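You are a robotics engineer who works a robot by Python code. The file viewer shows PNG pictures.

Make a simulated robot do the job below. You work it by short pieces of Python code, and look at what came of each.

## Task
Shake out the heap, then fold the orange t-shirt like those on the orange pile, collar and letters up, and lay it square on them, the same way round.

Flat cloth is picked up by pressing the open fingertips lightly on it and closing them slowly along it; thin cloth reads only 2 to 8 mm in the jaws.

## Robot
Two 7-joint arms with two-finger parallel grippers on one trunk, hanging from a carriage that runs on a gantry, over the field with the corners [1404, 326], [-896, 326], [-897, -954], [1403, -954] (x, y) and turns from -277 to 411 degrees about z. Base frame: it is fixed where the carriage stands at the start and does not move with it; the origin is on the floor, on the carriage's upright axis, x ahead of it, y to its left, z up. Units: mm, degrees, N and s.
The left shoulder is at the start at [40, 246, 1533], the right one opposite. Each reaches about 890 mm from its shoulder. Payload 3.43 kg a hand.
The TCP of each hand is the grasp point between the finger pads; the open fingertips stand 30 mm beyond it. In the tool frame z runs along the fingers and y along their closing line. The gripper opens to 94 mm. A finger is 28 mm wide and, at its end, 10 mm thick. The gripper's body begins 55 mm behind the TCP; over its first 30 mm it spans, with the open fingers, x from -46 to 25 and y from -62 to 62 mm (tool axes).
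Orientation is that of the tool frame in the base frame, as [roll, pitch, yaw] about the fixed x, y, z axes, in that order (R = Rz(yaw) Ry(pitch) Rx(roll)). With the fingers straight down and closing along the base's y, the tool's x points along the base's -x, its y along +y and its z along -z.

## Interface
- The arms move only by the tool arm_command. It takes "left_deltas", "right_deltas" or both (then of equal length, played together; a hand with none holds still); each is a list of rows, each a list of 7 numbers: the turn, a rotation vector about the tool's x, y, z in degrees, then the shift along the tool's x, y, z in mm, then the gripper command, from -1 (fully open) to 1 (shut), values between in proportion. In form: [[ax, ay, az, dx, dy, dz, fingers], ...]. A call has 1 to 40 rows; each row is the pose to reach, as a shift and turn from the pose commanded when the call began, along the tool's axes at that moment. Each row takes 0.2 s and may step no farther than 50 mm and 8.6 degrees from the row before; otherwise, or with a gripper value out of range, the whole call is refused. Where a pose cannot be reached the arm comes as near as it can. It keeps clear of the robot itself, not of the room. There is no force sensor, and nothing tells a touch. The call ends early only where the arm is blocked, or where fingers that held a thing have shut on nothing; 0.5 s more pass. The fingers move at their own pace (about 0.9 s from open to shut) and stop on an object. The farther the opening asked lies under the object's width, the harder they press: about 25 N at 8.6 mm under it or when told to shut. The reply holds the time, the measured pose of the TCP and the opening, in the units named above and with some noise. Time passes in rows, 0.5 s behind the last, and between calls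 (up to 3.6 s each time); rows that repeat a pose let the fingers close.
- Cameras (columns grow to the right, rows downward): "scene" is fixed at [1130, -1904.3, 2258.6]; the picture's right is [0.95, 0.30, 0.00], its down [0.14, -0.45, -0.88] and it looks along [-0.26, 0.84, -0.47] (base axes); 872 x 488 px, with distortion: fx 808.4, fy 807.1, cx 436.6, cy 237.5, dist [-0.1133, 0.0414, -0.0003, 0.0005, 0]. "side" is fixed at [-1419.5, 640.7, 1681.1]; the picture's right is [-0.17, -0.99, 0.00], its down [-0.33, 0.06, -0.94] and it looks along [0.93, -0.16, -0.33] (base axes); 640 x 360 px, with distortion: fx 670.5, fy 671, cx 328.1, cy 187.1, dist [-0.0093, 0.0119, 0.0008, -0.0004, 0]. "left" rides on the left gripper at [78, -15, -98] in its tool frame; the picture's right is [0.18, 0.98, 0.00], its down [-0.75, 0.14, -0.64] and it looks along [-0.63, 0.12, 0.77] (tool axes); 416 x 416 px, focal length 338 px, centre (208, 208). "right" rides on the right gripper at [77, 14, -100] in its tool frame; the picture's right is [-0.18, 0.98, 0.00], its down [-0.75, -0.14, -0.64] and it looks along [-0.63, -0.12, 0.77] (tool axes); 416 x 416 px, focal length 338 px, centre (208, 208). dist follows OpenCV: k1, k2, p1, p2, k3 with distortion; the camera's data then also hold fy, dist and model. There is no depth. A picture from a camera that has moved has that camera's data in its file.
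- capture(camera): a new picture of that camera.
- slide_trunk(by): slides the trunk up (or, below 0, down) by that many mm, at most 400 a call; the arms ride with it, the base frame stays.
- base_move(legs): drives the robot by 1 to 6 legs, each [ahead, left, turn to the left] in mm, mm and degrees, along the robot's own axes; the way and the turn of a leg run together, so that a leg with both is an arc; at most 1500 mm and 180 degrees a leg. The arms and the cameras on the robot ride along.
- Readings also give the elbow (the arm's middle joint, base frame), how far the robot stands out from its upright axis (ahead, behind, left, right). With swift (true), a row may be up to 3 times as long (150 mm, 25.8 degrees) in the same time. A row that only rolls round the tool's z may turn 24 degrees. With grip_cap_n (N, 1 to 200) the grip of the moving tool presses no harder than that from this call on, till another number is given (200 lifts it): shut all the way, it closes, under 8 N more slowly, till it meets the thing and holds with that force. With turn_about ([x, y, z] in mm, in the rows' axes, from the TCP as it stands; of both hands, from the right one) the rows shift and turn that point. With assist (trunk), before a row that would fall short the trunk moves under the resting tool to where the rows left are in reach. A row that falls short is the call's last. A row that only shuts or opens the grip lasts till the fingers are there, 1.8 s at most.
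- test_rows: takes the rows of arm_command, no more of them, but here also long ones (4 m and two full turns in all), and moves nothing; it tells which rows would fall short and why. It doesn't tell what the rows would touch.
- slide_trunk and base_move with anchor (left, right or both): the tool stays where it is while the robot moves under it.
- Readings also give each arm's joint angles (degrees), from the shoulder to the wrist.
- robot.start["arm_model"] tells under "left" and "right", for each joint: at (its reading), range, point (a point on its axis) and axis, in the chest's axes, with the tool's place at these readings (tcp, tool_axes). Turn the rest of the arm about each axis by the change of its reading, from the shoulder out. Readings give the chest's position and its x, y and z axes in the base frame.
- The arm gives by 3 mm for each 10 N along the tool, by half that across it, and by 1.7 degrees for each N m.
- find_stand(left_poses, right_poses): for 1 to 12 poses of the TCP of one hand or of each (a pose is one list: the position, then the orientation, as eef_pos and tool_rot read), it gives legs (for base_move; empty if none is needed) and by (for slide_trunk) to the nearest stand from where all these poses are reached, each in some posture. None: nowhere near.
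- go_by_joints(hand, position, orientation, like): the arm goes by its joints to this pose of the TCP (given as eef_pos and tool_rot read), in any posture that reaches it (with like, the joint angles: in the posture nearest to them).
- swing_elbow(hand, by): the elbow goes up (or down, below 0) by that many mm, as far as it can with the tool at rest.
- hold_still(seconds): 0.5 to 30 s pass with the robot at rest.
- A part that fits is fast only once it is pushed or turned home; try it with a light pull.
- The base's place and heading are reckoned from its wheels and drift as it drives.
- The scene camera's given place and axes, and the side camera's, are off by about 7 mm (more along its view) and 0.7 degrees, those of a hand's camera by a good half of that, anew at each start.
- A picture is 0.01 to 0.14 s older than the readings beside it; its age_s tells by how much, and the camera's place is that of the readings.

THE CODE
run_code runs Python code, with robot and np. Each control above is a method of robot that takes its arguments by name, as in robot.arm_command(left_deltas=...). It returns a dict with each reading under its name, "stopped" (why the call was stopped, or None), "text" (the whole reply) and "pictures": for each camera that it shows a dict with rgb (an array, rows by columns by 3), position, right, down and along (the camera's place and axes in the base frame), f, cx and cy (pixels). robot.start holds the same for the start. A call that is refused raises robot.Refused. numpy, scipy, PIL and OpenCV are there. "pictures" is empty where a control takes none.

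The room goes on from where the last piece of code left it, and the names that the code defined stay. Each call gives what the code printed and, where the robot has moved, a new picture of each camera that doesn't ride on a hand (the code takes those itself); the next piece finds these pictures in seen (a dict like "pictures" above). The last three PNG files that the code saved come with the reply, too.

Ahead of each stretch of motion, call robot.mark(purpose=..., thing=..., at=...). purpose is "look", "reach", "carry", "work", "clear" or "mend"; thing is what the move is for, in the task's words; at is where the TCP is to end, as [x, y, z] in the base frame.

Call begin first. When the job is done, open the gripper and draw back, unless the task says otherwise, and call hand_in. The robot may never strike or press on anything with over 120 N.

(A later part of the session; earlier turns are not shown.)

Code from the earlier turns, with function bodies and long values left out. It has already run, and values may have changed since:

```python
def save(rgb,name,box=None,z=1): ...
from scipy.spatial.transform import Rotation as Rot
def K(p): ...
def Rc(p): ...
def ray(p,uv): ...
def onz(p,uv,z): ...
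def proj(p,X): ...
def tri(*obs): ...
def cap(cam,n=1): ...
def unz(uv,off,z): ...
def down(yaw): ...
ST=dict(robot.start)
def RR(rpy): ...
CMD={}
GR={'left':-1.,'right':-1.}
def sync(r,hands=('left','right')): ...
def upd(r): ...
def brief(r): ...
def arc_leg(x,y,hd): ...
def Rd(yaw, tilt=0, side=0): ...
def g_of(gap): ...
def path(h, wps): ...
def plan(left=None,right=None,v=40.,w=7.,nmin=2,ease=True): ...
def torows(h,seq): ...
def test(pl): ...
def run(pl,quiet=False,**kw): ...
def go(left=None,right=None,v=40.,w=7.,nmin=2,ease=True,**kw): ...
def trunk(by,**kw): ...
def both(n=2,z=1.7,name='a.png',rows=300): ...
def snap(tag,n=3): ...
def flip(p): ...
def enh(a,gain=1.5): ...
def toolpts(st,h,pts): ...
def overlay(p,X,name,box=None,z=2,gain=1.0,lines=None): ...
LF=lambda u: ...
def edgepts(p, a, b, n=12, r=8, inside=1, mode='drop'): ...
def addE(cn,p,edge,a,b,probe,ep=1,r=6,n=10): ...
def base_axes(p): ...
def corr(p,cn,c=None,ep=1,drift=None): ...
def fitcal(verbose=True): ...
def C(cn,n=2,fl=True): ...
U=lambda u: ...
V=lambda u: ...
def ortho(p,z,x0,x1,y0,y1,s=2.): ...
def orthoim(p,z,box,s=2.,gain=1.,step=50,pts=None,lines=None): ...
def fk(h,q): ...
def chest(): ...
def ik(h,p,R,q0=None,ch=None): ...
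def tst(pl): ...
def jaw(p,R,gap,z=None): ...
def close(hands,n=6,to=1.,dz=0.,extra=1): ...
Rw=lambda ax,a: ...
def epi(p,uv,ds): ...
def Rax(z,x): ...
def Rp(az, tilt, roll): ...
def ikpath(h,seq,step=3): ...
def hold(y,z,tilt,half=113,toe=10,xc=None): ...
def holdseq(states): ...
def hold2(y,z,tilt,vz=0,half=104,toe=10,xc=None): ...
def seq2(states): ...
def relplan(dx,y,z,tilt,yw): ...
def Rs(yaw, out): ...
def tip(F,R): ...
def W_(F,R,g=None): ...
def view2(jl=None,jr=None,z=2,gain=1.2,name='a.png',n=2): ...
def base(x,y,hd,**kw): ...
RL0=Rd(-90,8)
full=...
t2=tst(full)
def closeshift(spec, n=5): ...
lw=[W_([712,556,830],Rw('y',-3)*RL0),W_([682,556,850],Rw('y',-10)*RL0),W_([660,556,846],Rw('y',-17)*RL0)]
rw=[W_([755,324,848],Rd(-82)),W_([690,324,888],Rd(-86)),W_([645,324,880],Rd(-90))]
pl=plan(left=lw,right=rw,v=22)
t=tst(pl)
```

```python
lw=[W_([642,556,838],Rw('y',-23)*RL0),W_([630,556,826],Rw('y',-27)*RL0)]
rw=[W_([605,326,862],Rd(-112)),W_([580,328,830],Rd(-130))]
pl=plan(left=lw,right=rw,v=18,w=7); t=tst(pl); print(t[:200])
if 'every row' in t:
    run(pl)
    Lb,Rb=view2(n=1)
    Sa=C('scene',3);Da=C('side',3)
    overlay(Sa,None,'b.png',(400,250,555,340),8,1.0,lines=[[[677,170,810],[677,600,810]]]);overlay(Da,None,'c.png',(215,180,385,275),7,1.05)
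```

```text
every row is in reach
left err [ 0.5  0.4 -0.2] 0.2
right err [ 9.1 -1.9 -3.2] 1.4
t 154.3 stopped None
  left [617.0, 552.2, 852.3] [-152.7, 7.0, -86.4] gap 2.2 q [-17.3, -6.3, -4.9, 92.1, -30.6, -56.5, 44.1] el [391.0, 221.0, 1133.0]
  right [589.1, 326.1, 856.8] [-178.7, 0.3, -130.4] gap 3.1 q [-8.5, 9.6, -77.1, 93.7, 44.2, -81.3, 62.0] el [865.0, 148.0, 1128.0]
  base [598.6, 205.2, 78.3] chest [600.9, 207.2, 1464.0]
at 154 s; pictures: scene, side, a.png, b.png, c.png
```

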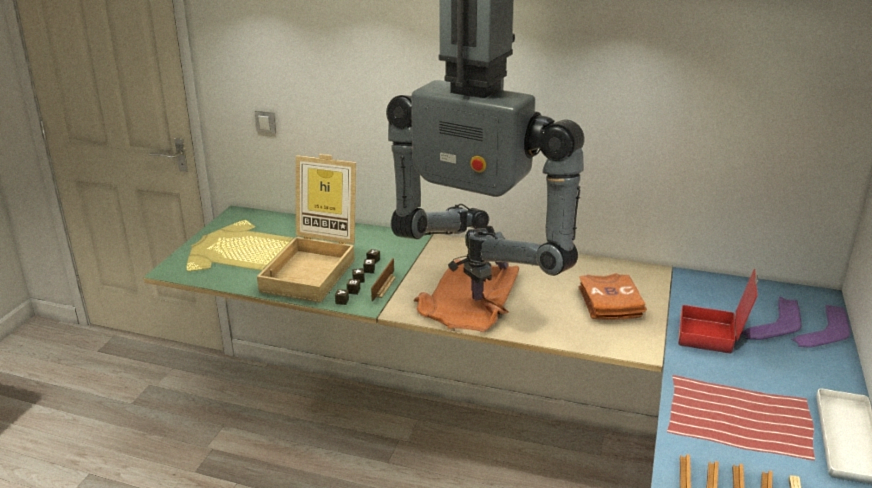

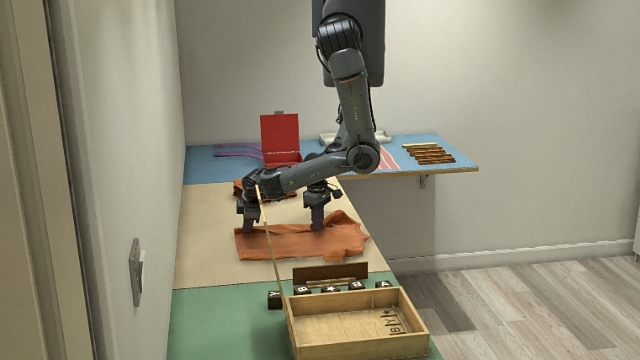

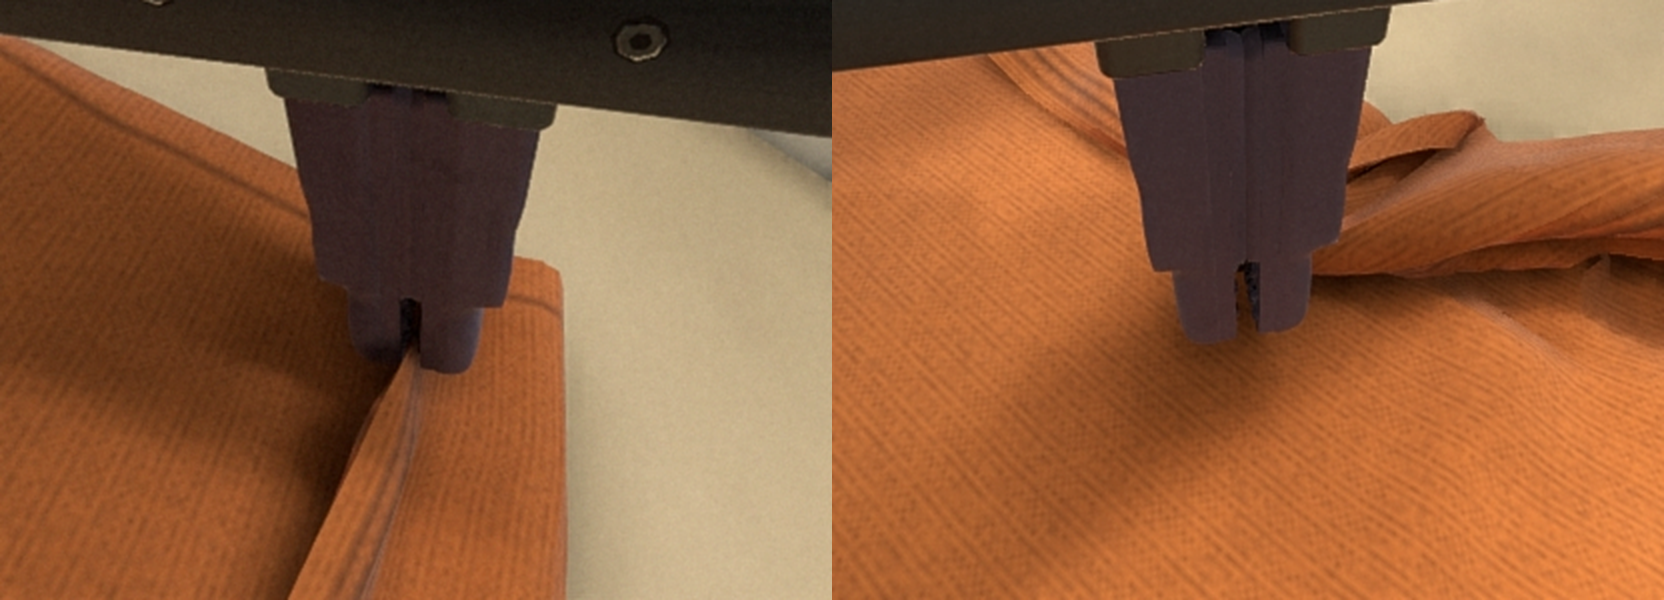

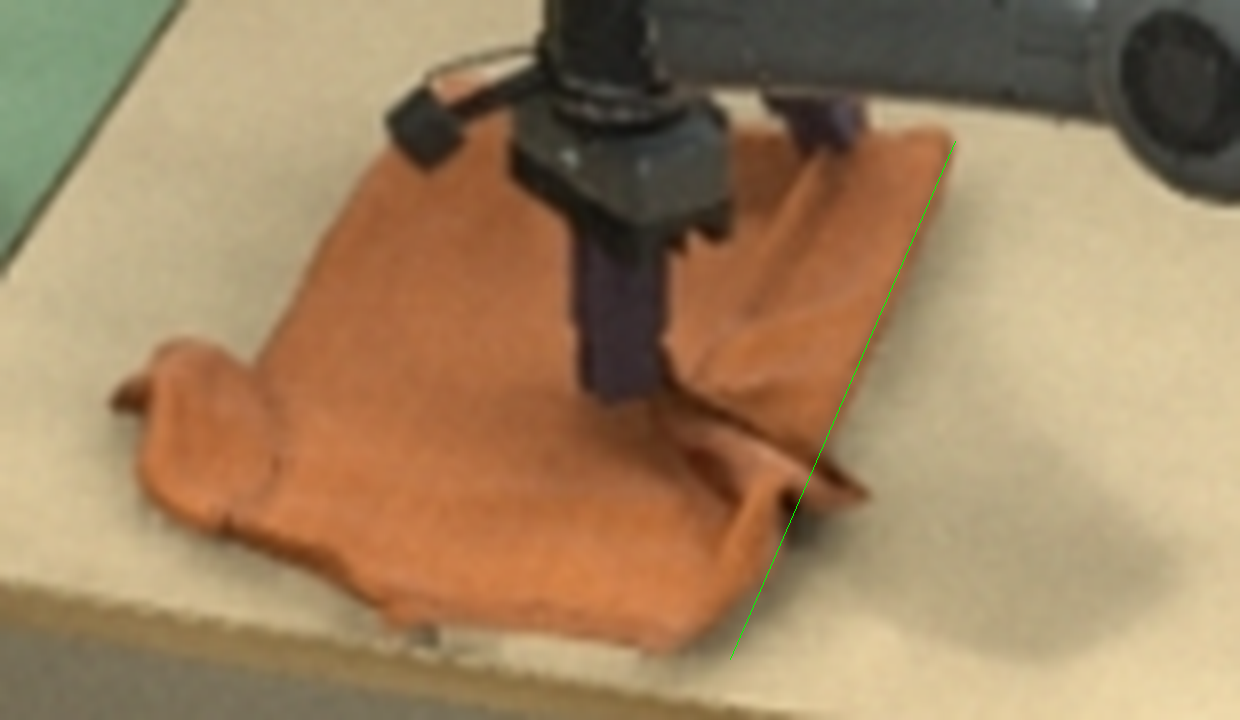

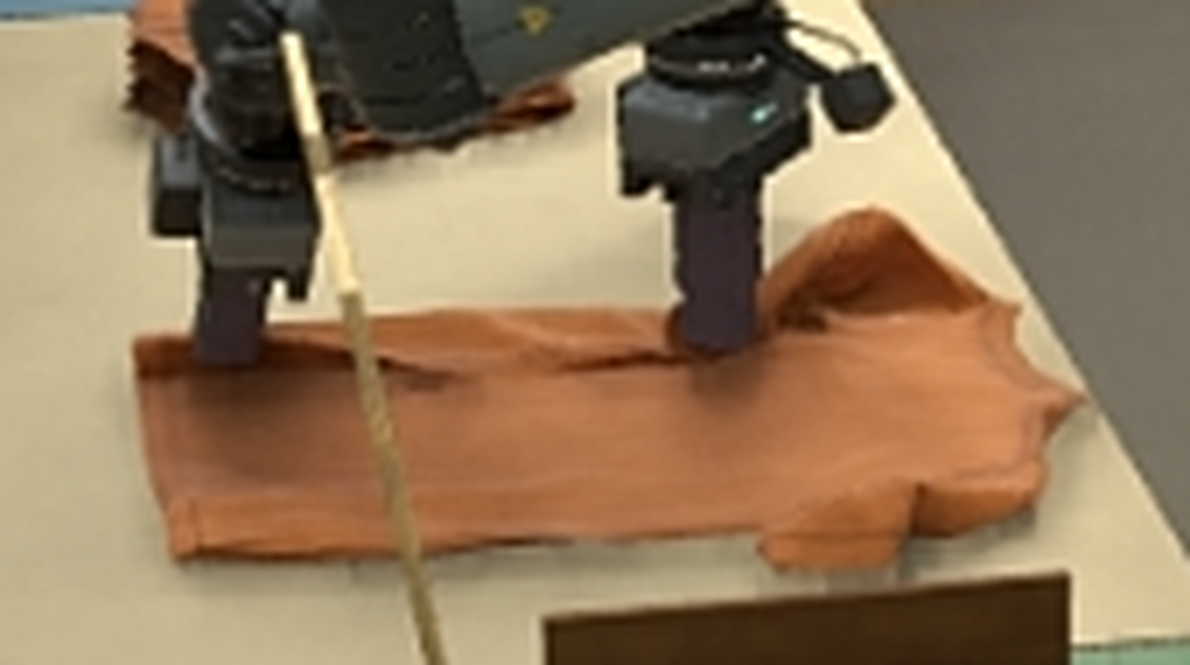

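```python
def camtool(h):
    p=robot.start['pictures'][h]; R0_=RR(robot.start[h+'_tool_rot'])
    return R0_.inv().apply(p['position']-np.array(robot.start[h+'_eef_pos'])), R0_.inv()*Rot.from_matrix(Rc(p).T)
def nowpose(h):
    p=cap(h,1); t,Rr=camtool(h); R=Rot.from_matrix(Rc(p).T)*Rr.inv(); return (p['position']-R.apply(t)).round(1),R.as_euler('xyz',degrees=True).round(1)
print(nowpose('right'),CMD['right'][0]); print(nowpose('left'),CMD['left'][0])
Sa=C('scene',6);Da=C('side',6)
overlay(Sa,None,'a.png',(420,130,620,340),5,1.1);overlay(Da,None,'c.png',(215,20,415,270),4,1.2)
overlay(Sa,None,'b.png',(455,285,525,340),16,1.0)
```

```text
(array([589.4, 326.2, 856.9]), array([-178.7,    0.3, -130.4])) [580. 328. 860.]
(array([617.2, 551.5, 852.5]), array([-152.7,    7. ,  -86.4])) [616.51283114 551.82480697 852.4700593 ]
at 154 s; pictures: a.png, c.png, b.png
```

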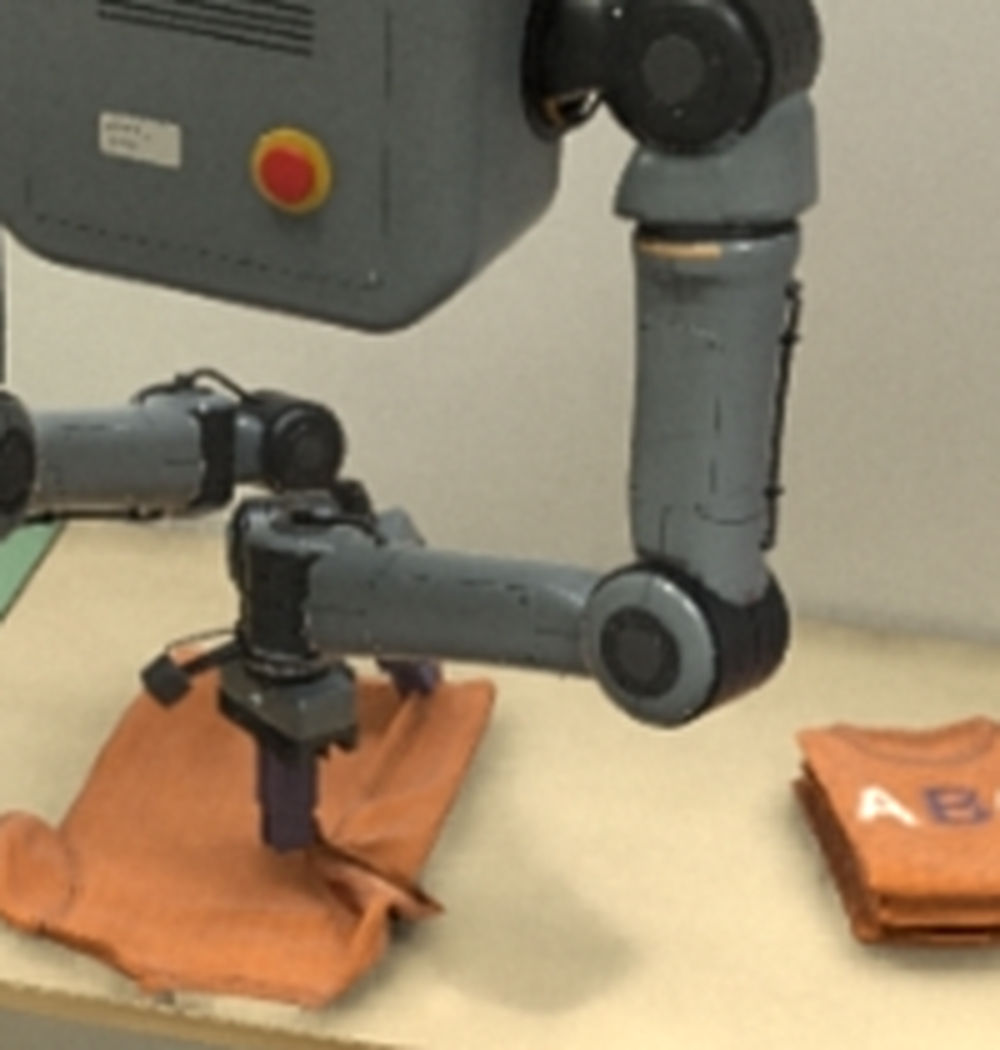

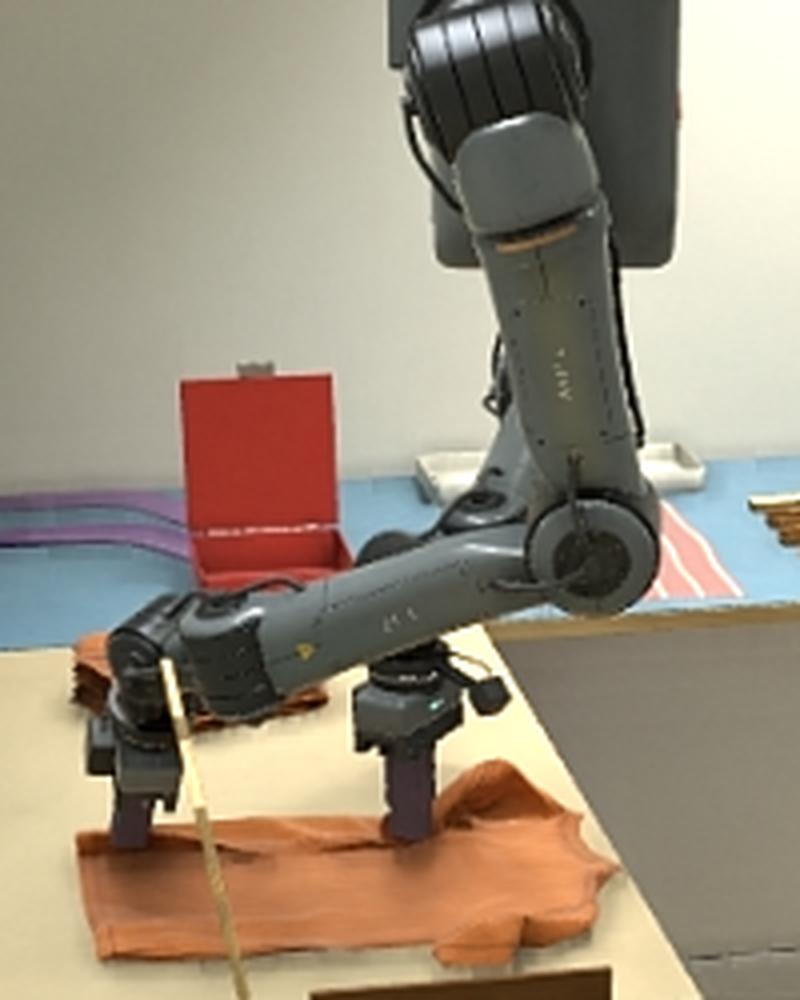

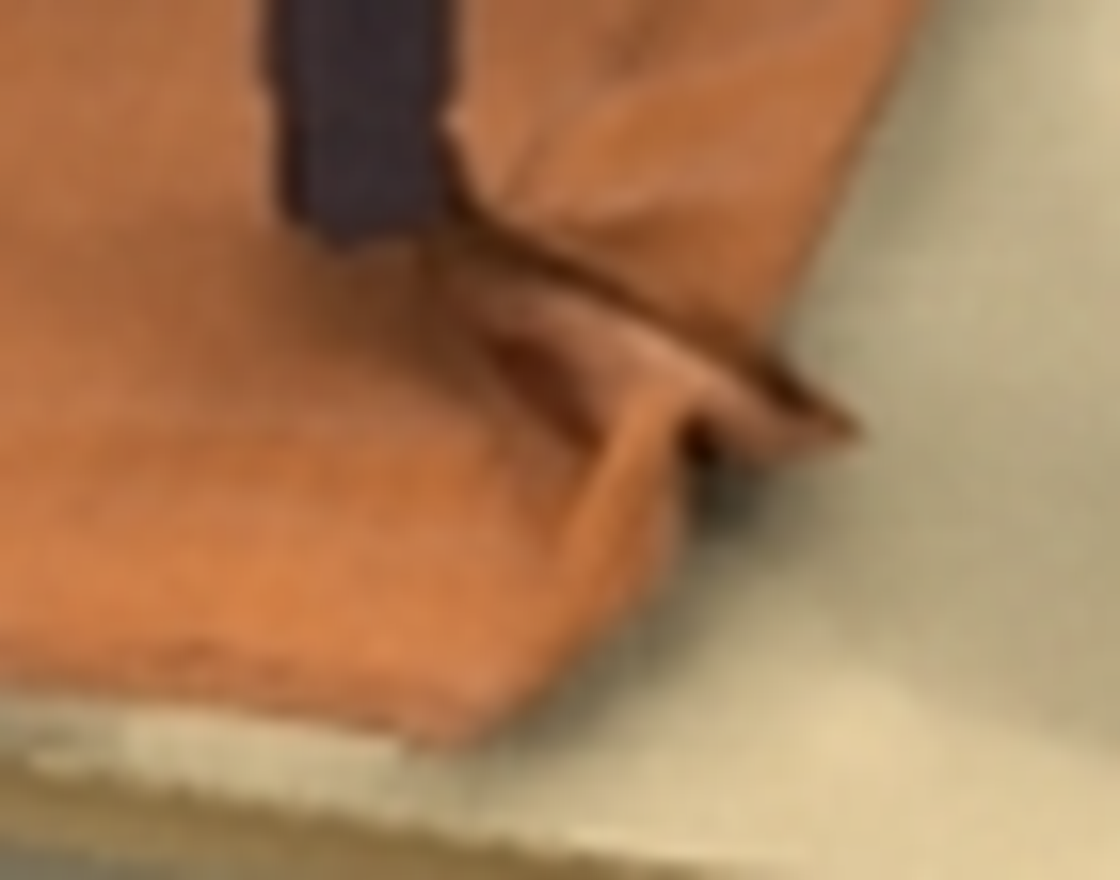

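```python
robot.mark(purpose='clear',thing='the folded right side',at=[715,262,910])
pL,RL=CMD['left'];pR,RRr=CMD['right']
lw=[(pL+[-22,0,40],RL,g_of(30)),W_([560,520,930],Rd(-100,10),g_of(80))]
rw=[(pR+[0,0,50],RRr,g_of(40)),W_([712,250,900],Rd(-90,0),g_of(60))]
pl=plan(left=lw,right=rw,v=[20,35])
pl['left']=[(pL,RL,g_of(22))]+[(a,b,min(c,g_of(22))) for a,b,c in pl['left']]
pl['right']=[(pR,RRr,g_of(36))]+[(a,b,min(c,g_of(36))) for a,b,c in pl['right']]
t=tst(pl); print(t[:200])
if 'every row' in t:
    run(pl)
    Lb,Rb=view2(n=2)
    Sa=C('scene',4);Da=C('side',4)
    overlay(Sa,None,'b.png',(400,250,555,340),8,1.0,lines=[[[677,170,810],[677,600,810]]]);overlay(Da,None,'c.png',(215,180,385,275),7,1.05)
```

```text
every row is in reach
left err [ 0.4 -0.5 -0.2] 0.1
right err [-0.2  0.3 -0.4] 0.1
t 158.5 stopped None
  left [559.5, 514.4, 959.3] [180.0, 10.0, -100.1] gap 80.3 q [-14.3, 17.5, -32.0, 118.1, -20.5, -88.6, 58.3] el [271.0, 261.0, 1140.1]
  right [711.8, 250.3, 929.6] [180.0, 0.1, -90.1] gap 58.9 q [-4.4, 40.4, -89.3, 125.0, 36.8, -83.2, 41.0] el [1036.0, 135.0, 1186.0]
  base [598.5, 205.2, 78.3] chest [599.4, 207.6, 1464.0]
at 158 s; pictures: scene, side, a.png, b.png, c.png
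```

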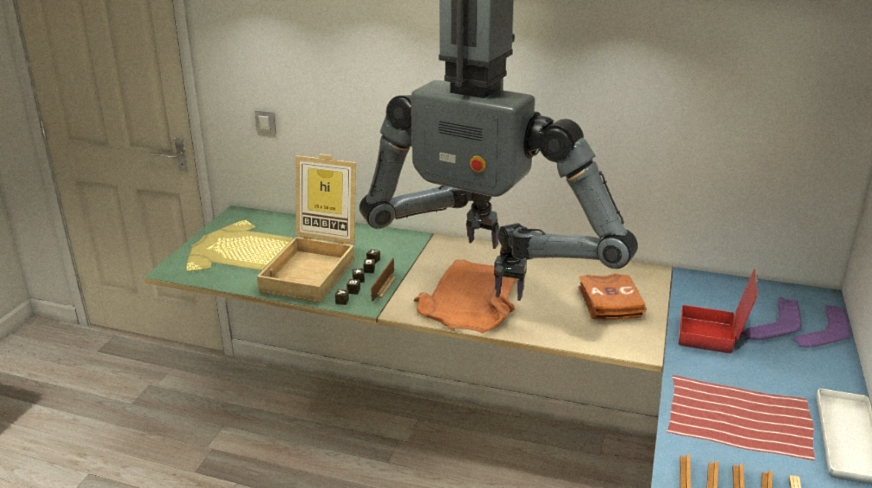

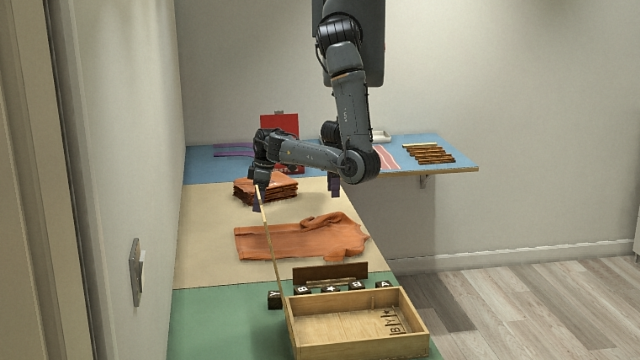

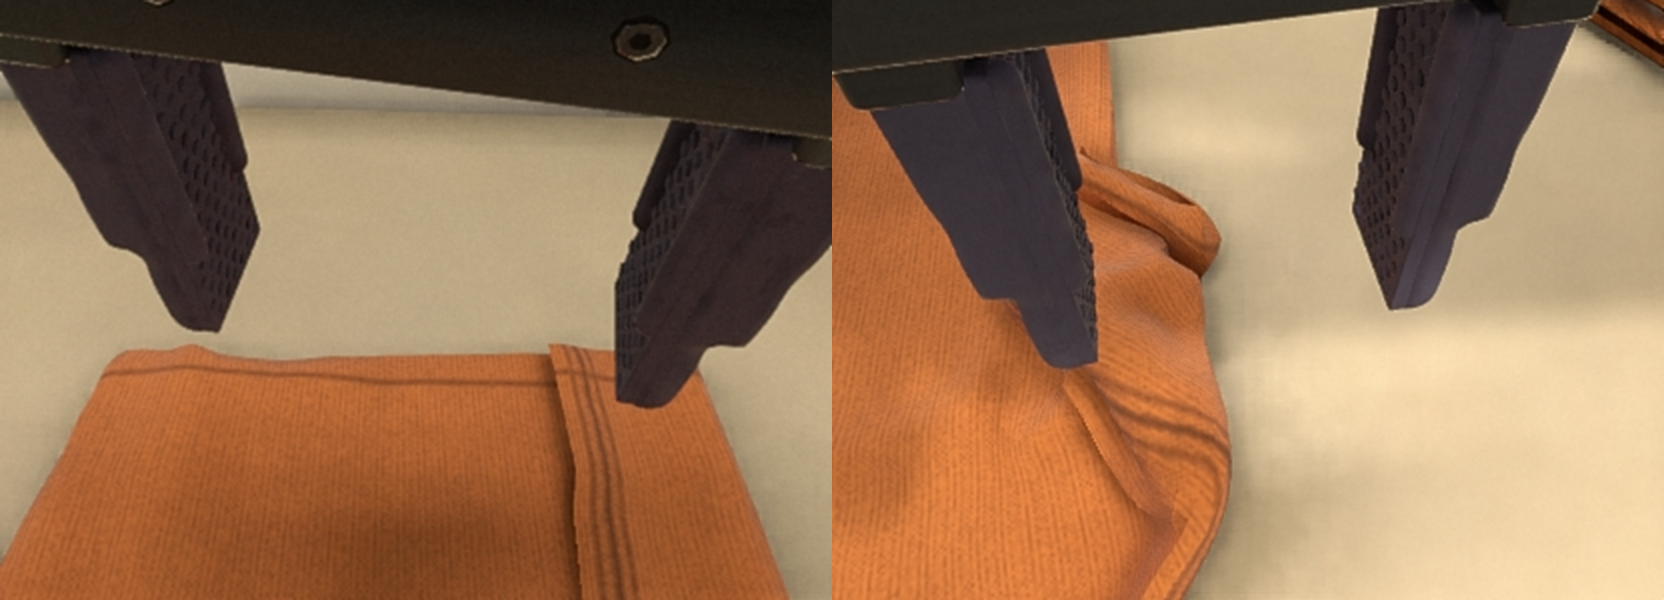

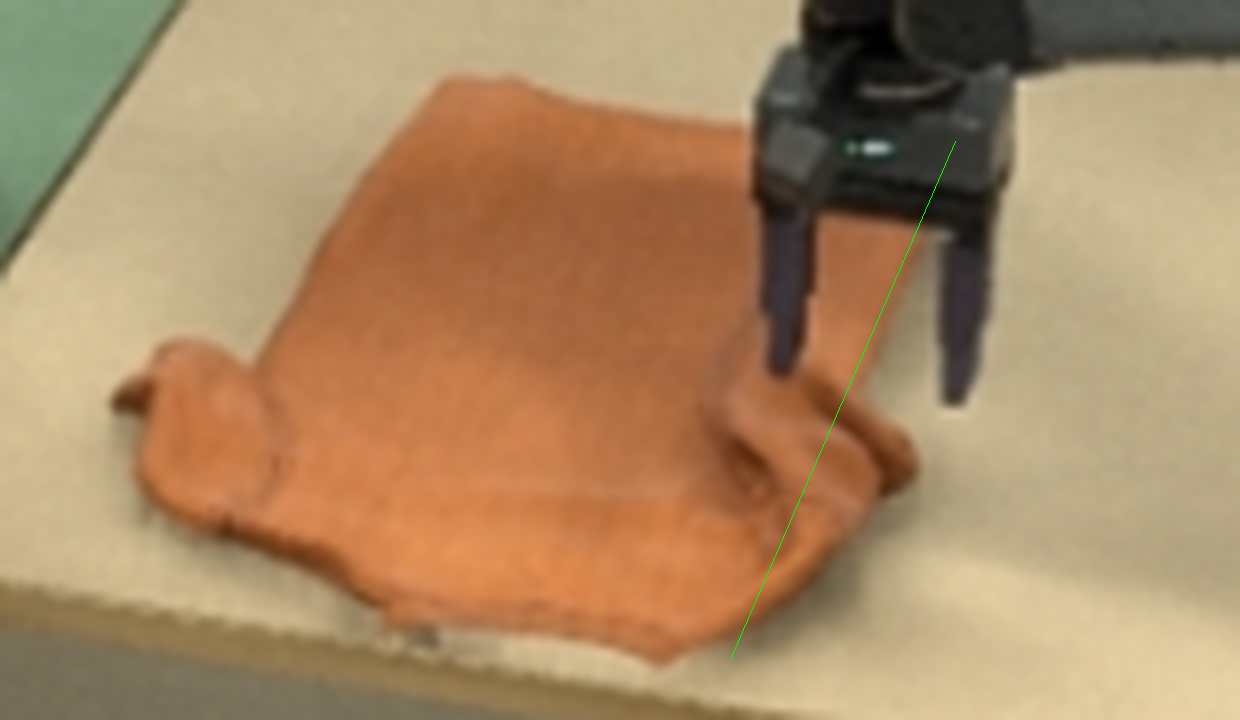

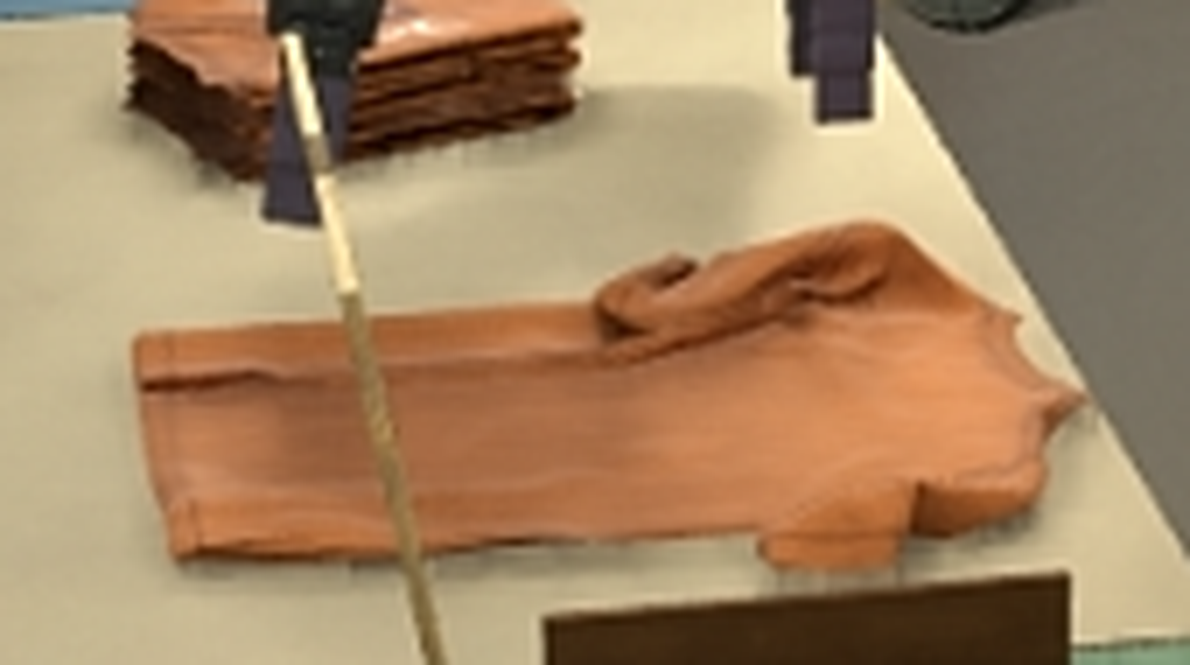

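```python
Rb=C('right',5);Sa=C('scene',8);Da=C('side',8)
overlay(Rb,None,'a.png',(90,170,230,416),5,1.15)
overlay(Sa,None,'b.png',(475,285,525,335),18,1.0)
overlay(Da,None,'c.png',(290,205,375,245),16,1.1)
for u in [(1220,240),(1200,275),(1195,205),(1083,150),(1228,450),(1205,330),(1185,520)]:
    uv=unz((u[0]-832,u[1]),(0,116),2); print(u,[onz(Rb,uv,z).round() for z in(805,820,835)])
```

```text
(1220, 240) [array([718., 329., 805.]), array([717., 318., 820.]), array([716., 307., 835.])]
(1200, 275) [array([708., 314., 805.]), array([707., 304., 820.]), array([707., 295., 835.])]
(1195, 205) [array([711., 348., 805.]), array([710., 336., 820.]), array([709., 324., 835.])]
(1083, 150) [array([666., 389., 805.]), array([668., 374., 820.]), array([670., 359., 835.])]
(1228, 450) [array([707., 247., 805.]), array([707., 241., 820.]), array([706., 236., 835.])]
(1205, 330) [array([706., 290., 805.]), array([706., 282., 820.]), array([705., 274., 835.])]
(1185, 520) [array([691., 229., 805.]), array([692., 225., 820.]), array([692., 221., 835.])]
at 158 s; pictures: a.png, b.png, c.png
```

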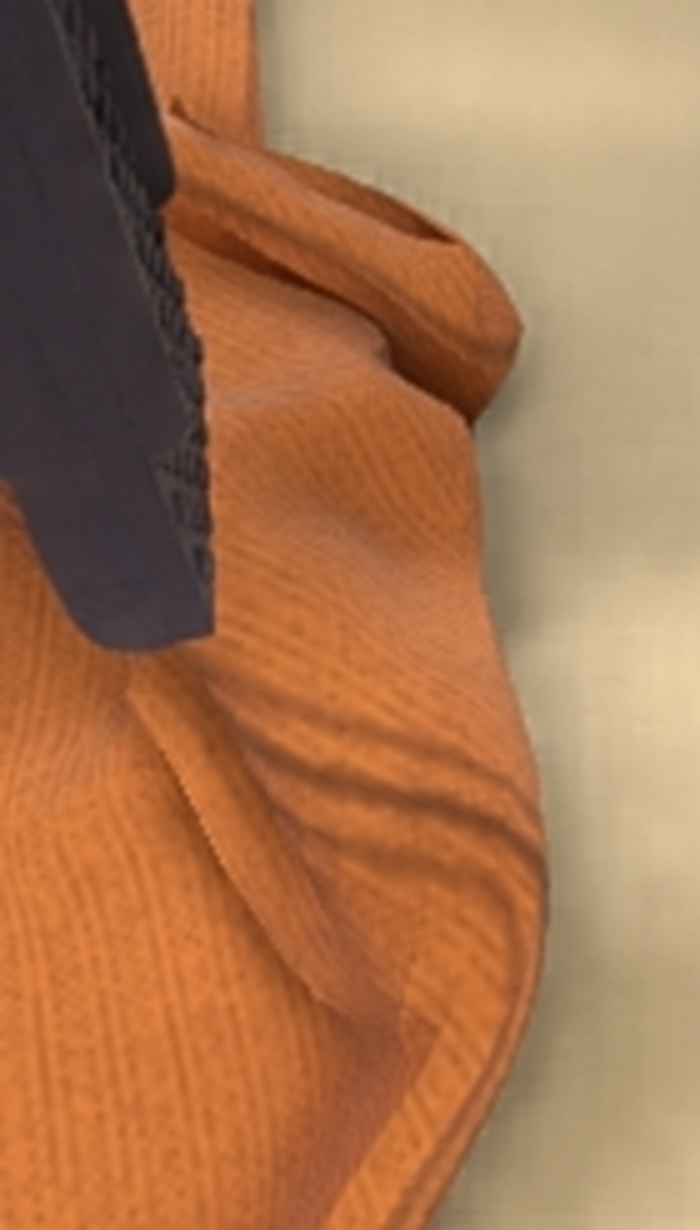

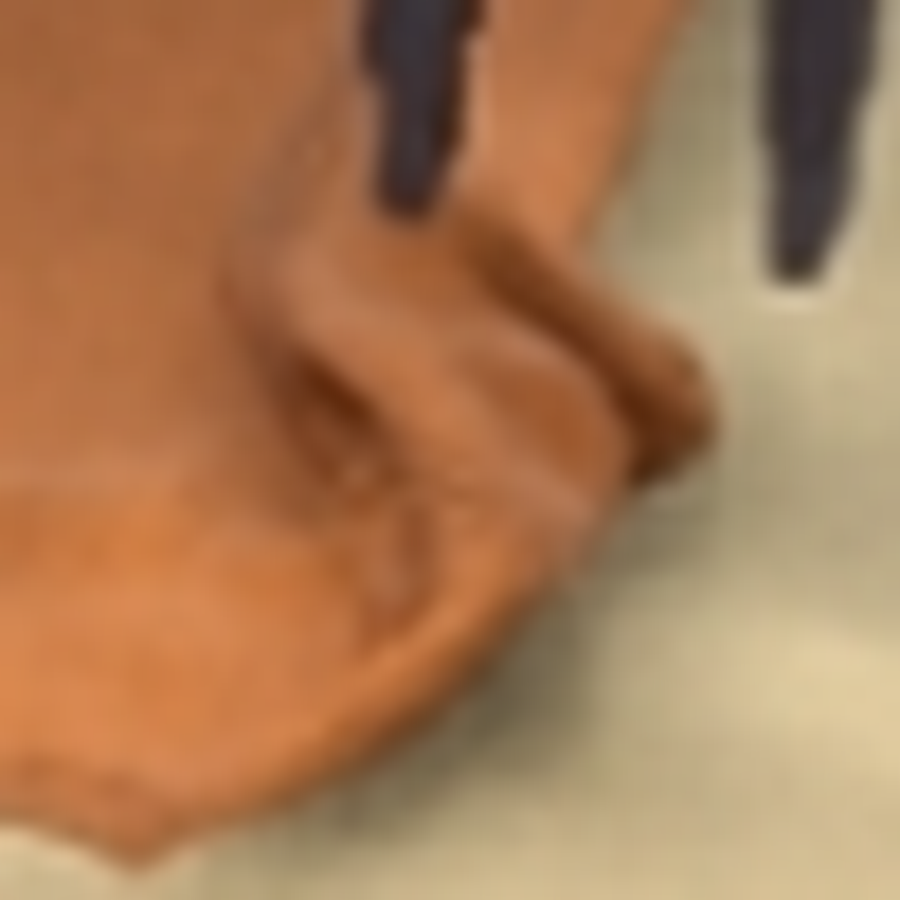

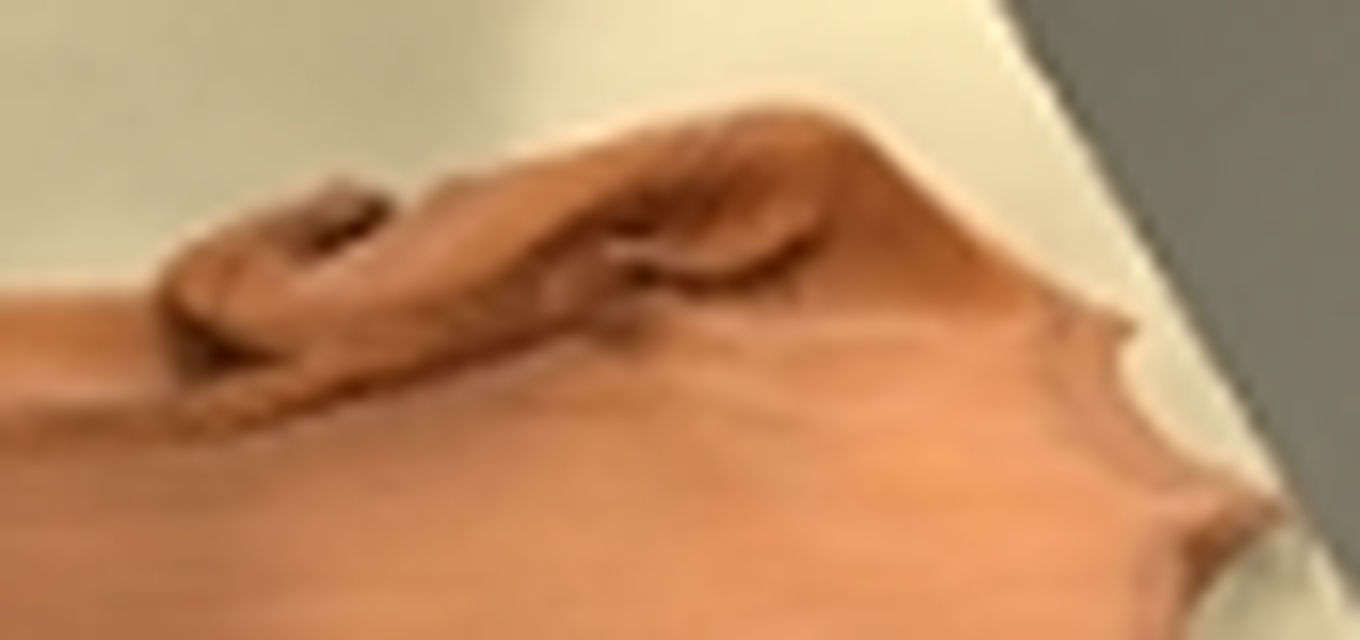

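```python
print(tri((Rb,unz((522,335),(90,170),5)),(Sa,unz((715,410),(475,285),18))), tri((Rb,unz((480,270),(90,170),5)),(Da,unz((345,180),(290,205),16))))
print(tri((Rb,unz((545,860),(90,170),5)),(Da,unz((790,105),(290,205),16))))
orthoim(Rb,820,(620,760,200,400),5,1.15,20).save('b.png')
robot.mark(purpose='mend',thing='the right sleeve, which sprang back',at=[708,328,838])
pl=plan(right=[W_([709,326,862],Rd(-42),g_of(36))]); t=tst(pl); print(t[:200])
if 'every row' in t:
    run(pl); Rc2=C('right',3)
    overlay(Rc2,None,'a.png',(0,116,416,416),3,1.2,lines=[jaw([709,326,845],Rd(-42),36)])
```

```text
(array([718.3, 319.4, 818.1]), [1.3, 1.3]) (array([712.5, 328.4, 823.1]), [0.3, 0.3])
(array([706. , 233.3, 836.8]), [1.9, 1.9])
every row is in reach
right err [-0.3  0.4 -0.3] 0.3
t 160.5 stopped None
  left [559.5, 514.5, 959.4] [180.0, 10.0, -100.1] gap 80.3 q [-14.3, 17.5, -32.0, 118.2, -20.5, -88.6, 58.3] el [271.0, 261.0, 1140.1]
  right [708.7, 326.4, 891.7] [179.8, -0.2, -42.2] gap 37.8 q [-19.5, 27.7, -54.5, 115.3, 5.5, -82.0, -6.2] el [963.0, 83.0, 1164.0]
  base [598.5, 205.2, 78.3] chest [599.5, 207.6, 1464.0]
at 160 s; pictures: scene, side, b.png, a.png
```

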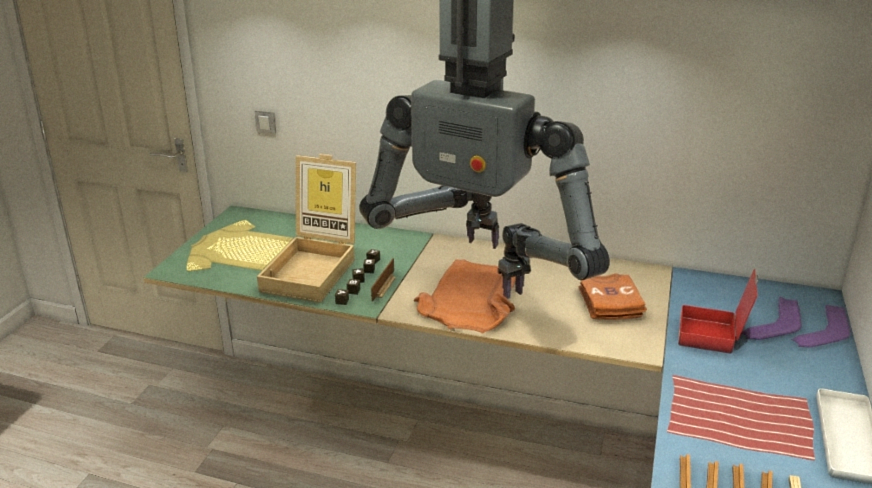

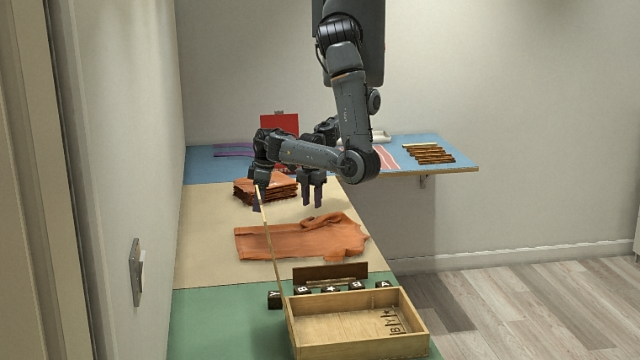

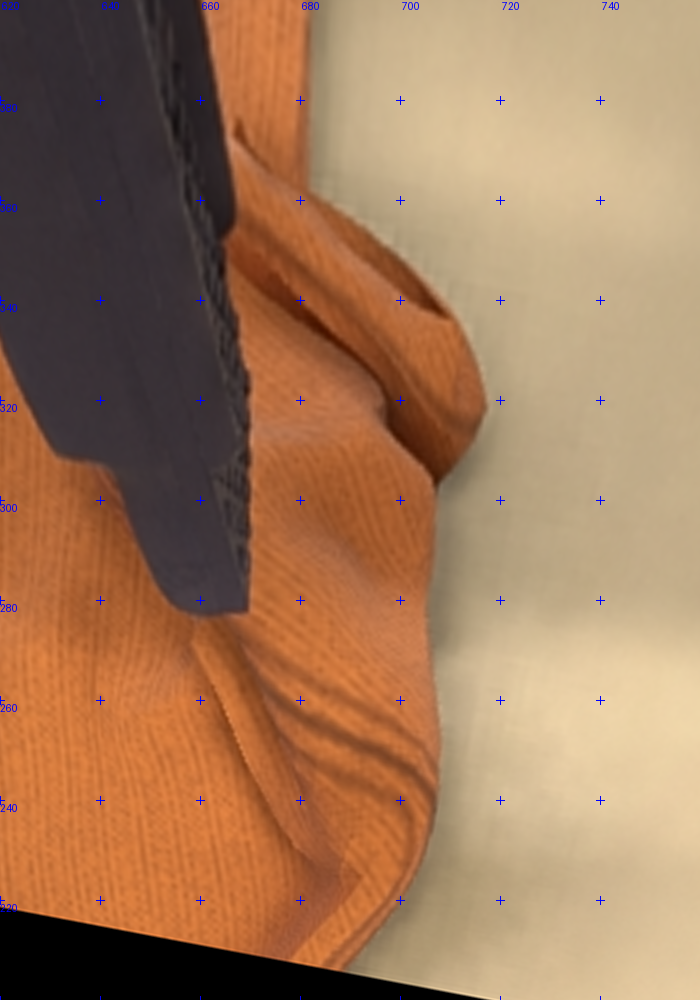

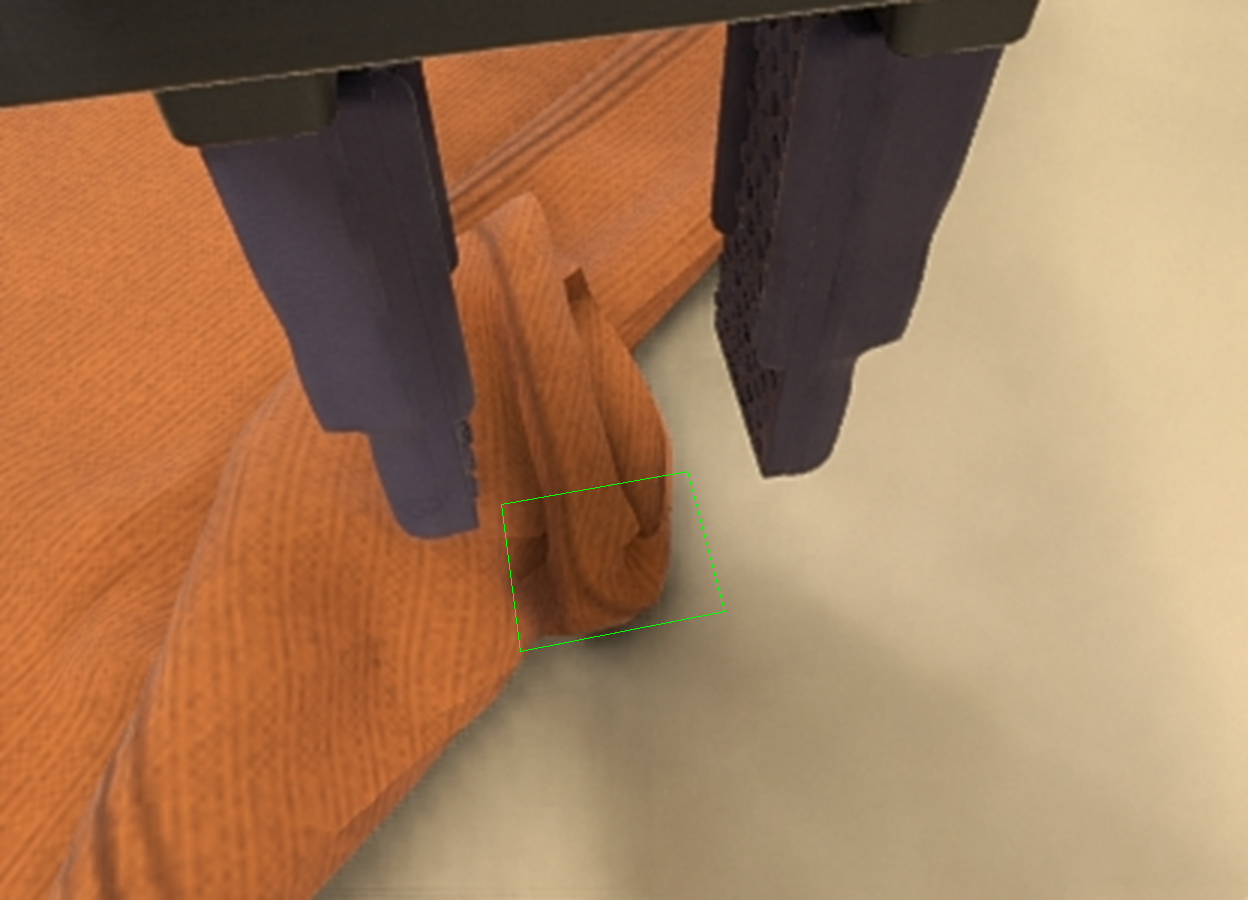

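```python
go(right=[W_([706,328,805],Rd(-42))],v=22)
close(['right'],n=4,extra=0)
Rb=C('right',1); overlay(Rb,None,'a.png',(0,116,416,416),2,1.2)
rw=[W_([703,315,850],Rd(-48)),W_([680,290,900],Rd(-65)),W_([625,278,893],Rd(-88))]
pl=plan(right=rw,v=24); t=tst(pl); print(t[:200])
if 'every row' in t and ST['right_finger_gap']>1.5:
    robot.mark(purpose='work',thing='fold the right sleeve in',at=[556,277,855])
    run(pl)
    Rb2=C('right',1)
    save(np.clip(np.hstack([Rb['rgb'][116:],Rb2['rgb'][116:]])*1.2,0,255),'a.png',None,2)
    Sa=C('scene',3);Da=C('side',3)
    overlay(Sa,None,'b.png',(400,250,555,340),8,1.0,lines=[[[677,170,810],[677,600,810]]]);overlay(Da,None,'c.png',(215,180,385,275),7,1.05)
```

```text
right err [0.2 0.6 0.1] 0.3
t 162.3 stopped None
  left [559.6, 514.4, 959.4] [180.0, 10.0, -100.1] gap 80.3 q [-14.4, 17.5, -32.0, 118.2, -20.5, -88.6, 58.3] el [271.0, 261.0, 1140.1]
  right [706.2, 328.6, 835.1] [179.9, 0.1, -42.3] gap 35.6 q [-18.5, 24.4, -53.8, 104.1, 4.5, -73.7, -6.5] el [946.0, 90.0, 1156.0]
  base [598.5, 205.2, 78.3] chest [599.5, 207.6, 1464.0]
right err [-0.4 -0.6  0.1] 0.3
t 164.0 stopped None
  left [559.2, 514.0, 959.3] [180.0, 10.0, -100.1] gap 80.3 q [-14.4, 17.5, -32.0, 118.2, -20.5, -88.6, 58.3] el [271.0, 261.0, 1140.1]
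  right [705.6, 327.4, 835.1] [179.8, -0.1, -42.2] gap 3.4 q [-18.4, 24.4, -53.9, 104.1, 4.5, -74.0, -6.5] el [945.0, 90.0, 1156.0]
  base [598.5, 205.2, 78.3] chest [599.3, 207.3, 1464.0]
every row is in reach
right err [50.  10.3  7. ] 20.2
!! t: 165.7
left_eef_pos: [559.6, 514.4, 959.3]
left_tool_rot: [180.0, 10.0, -100.1]
left_finger_gap: 80.3
left_joint angles: [-14.3, 17.5, -32.0, 118.1, -20.5, -88.6, 58.3]
left_elbow: [271.0, 261.0, 1140.1]
right_eef_pos: [675.0, 288.3, 930.0]
right_tool_rot: [-179.9, 0.0, -67.8]
right_finger_gap: 0.0
right_joint angles: [-5.9, 32.5, -80.4, 121.2, 23.8, -88.1, 24.0]
right_elbow: [996.0, 138.0, 1163.0]
right joints allow a turn about the tool's z of: [180.0, -260.0]
trunk travel left (down, up): [-697.0, 84.0]
robot x, y, heading: [598.6, 205.2, 78.3]
stands out: [330.0, 90.0, 410.0, 470.0]
chest position: [599.5, 207.6, 1464.1]
chest axes: [[0.207, 0.9783, 0.0], [-0.9783, 0.207, -0.0001], [-0.0001, 0.0001, 1.0]]
stopped in row 6 (right hand): the held thing left the tool; the commanded pose is now the measured one
Traceback (most recent call last):
  File "code64", line 9, in <module>
    run(pl)
    ~~~^^^^
  File "code6", line 56, in run
    sync(r,part.keys()); raise RuntimeError('move fell short')
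                         ^^^^^^^^^^^^^^^^^^^^^^^^^^^^^^^^^^^^^
RuntimeError: move fell short
at 166 s; pictures: scene, side, a.png
```

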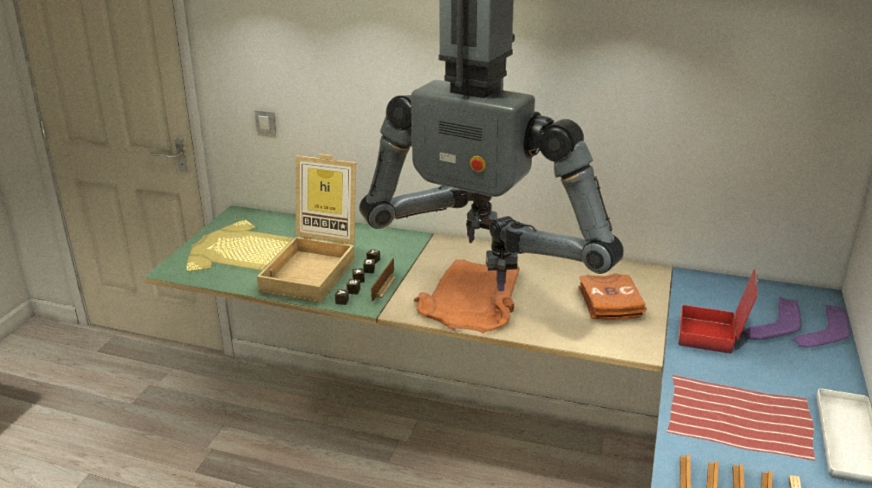

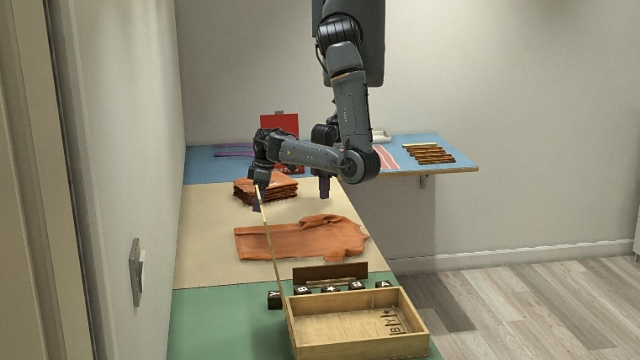

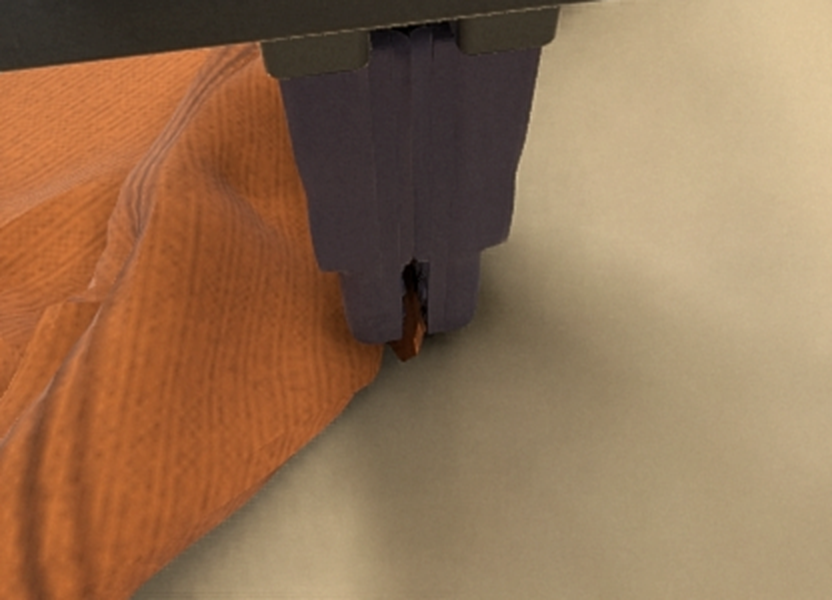

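```python
robot.mark(purpose='mend',thing='the right sleeve, which slipped',at=[735,280,905])
go(right=[W_([735,272,880],Rd(-55,0),g_of(70))],v=25)
Rb=C('right',4);Sa=C('scene',8);Da=C('side',8)
overlay(Rb,None,'a.png',(0,116,416,416),3,1.15)
overlay(Sa,None,'b.png',(475,285,525,335),16,1.0)
overlay(Da,None,'c.png',(290,205,375,245),14,1.1)
```

```text
right err [0.  0.  0.2] 0.2
t 166.9 stopped None
  left [559.5, 514.5, 959.4] [180.0, 10.0, -100.1] gap 80.3 q [-14.4, 17.4, -32.0, 118.2, -20.5, -88.6, 58.3] el [271.0, 261.0, 1140.1]
  right [735.0, 272.0, 910.2] [179.9, -0.1, -55.1] gap 69.8 q [-21.4, 38.7, -62.5, 122.9, 16.4, -79.3, 5.9] el [1016.0, 69.0, 1196.0]
  base [598.5, 205.2, 78.3] chest [599.4, 207.7, 1464.0]
at 167 s; pictures: scene, side, a.png, b.png, c.png
```

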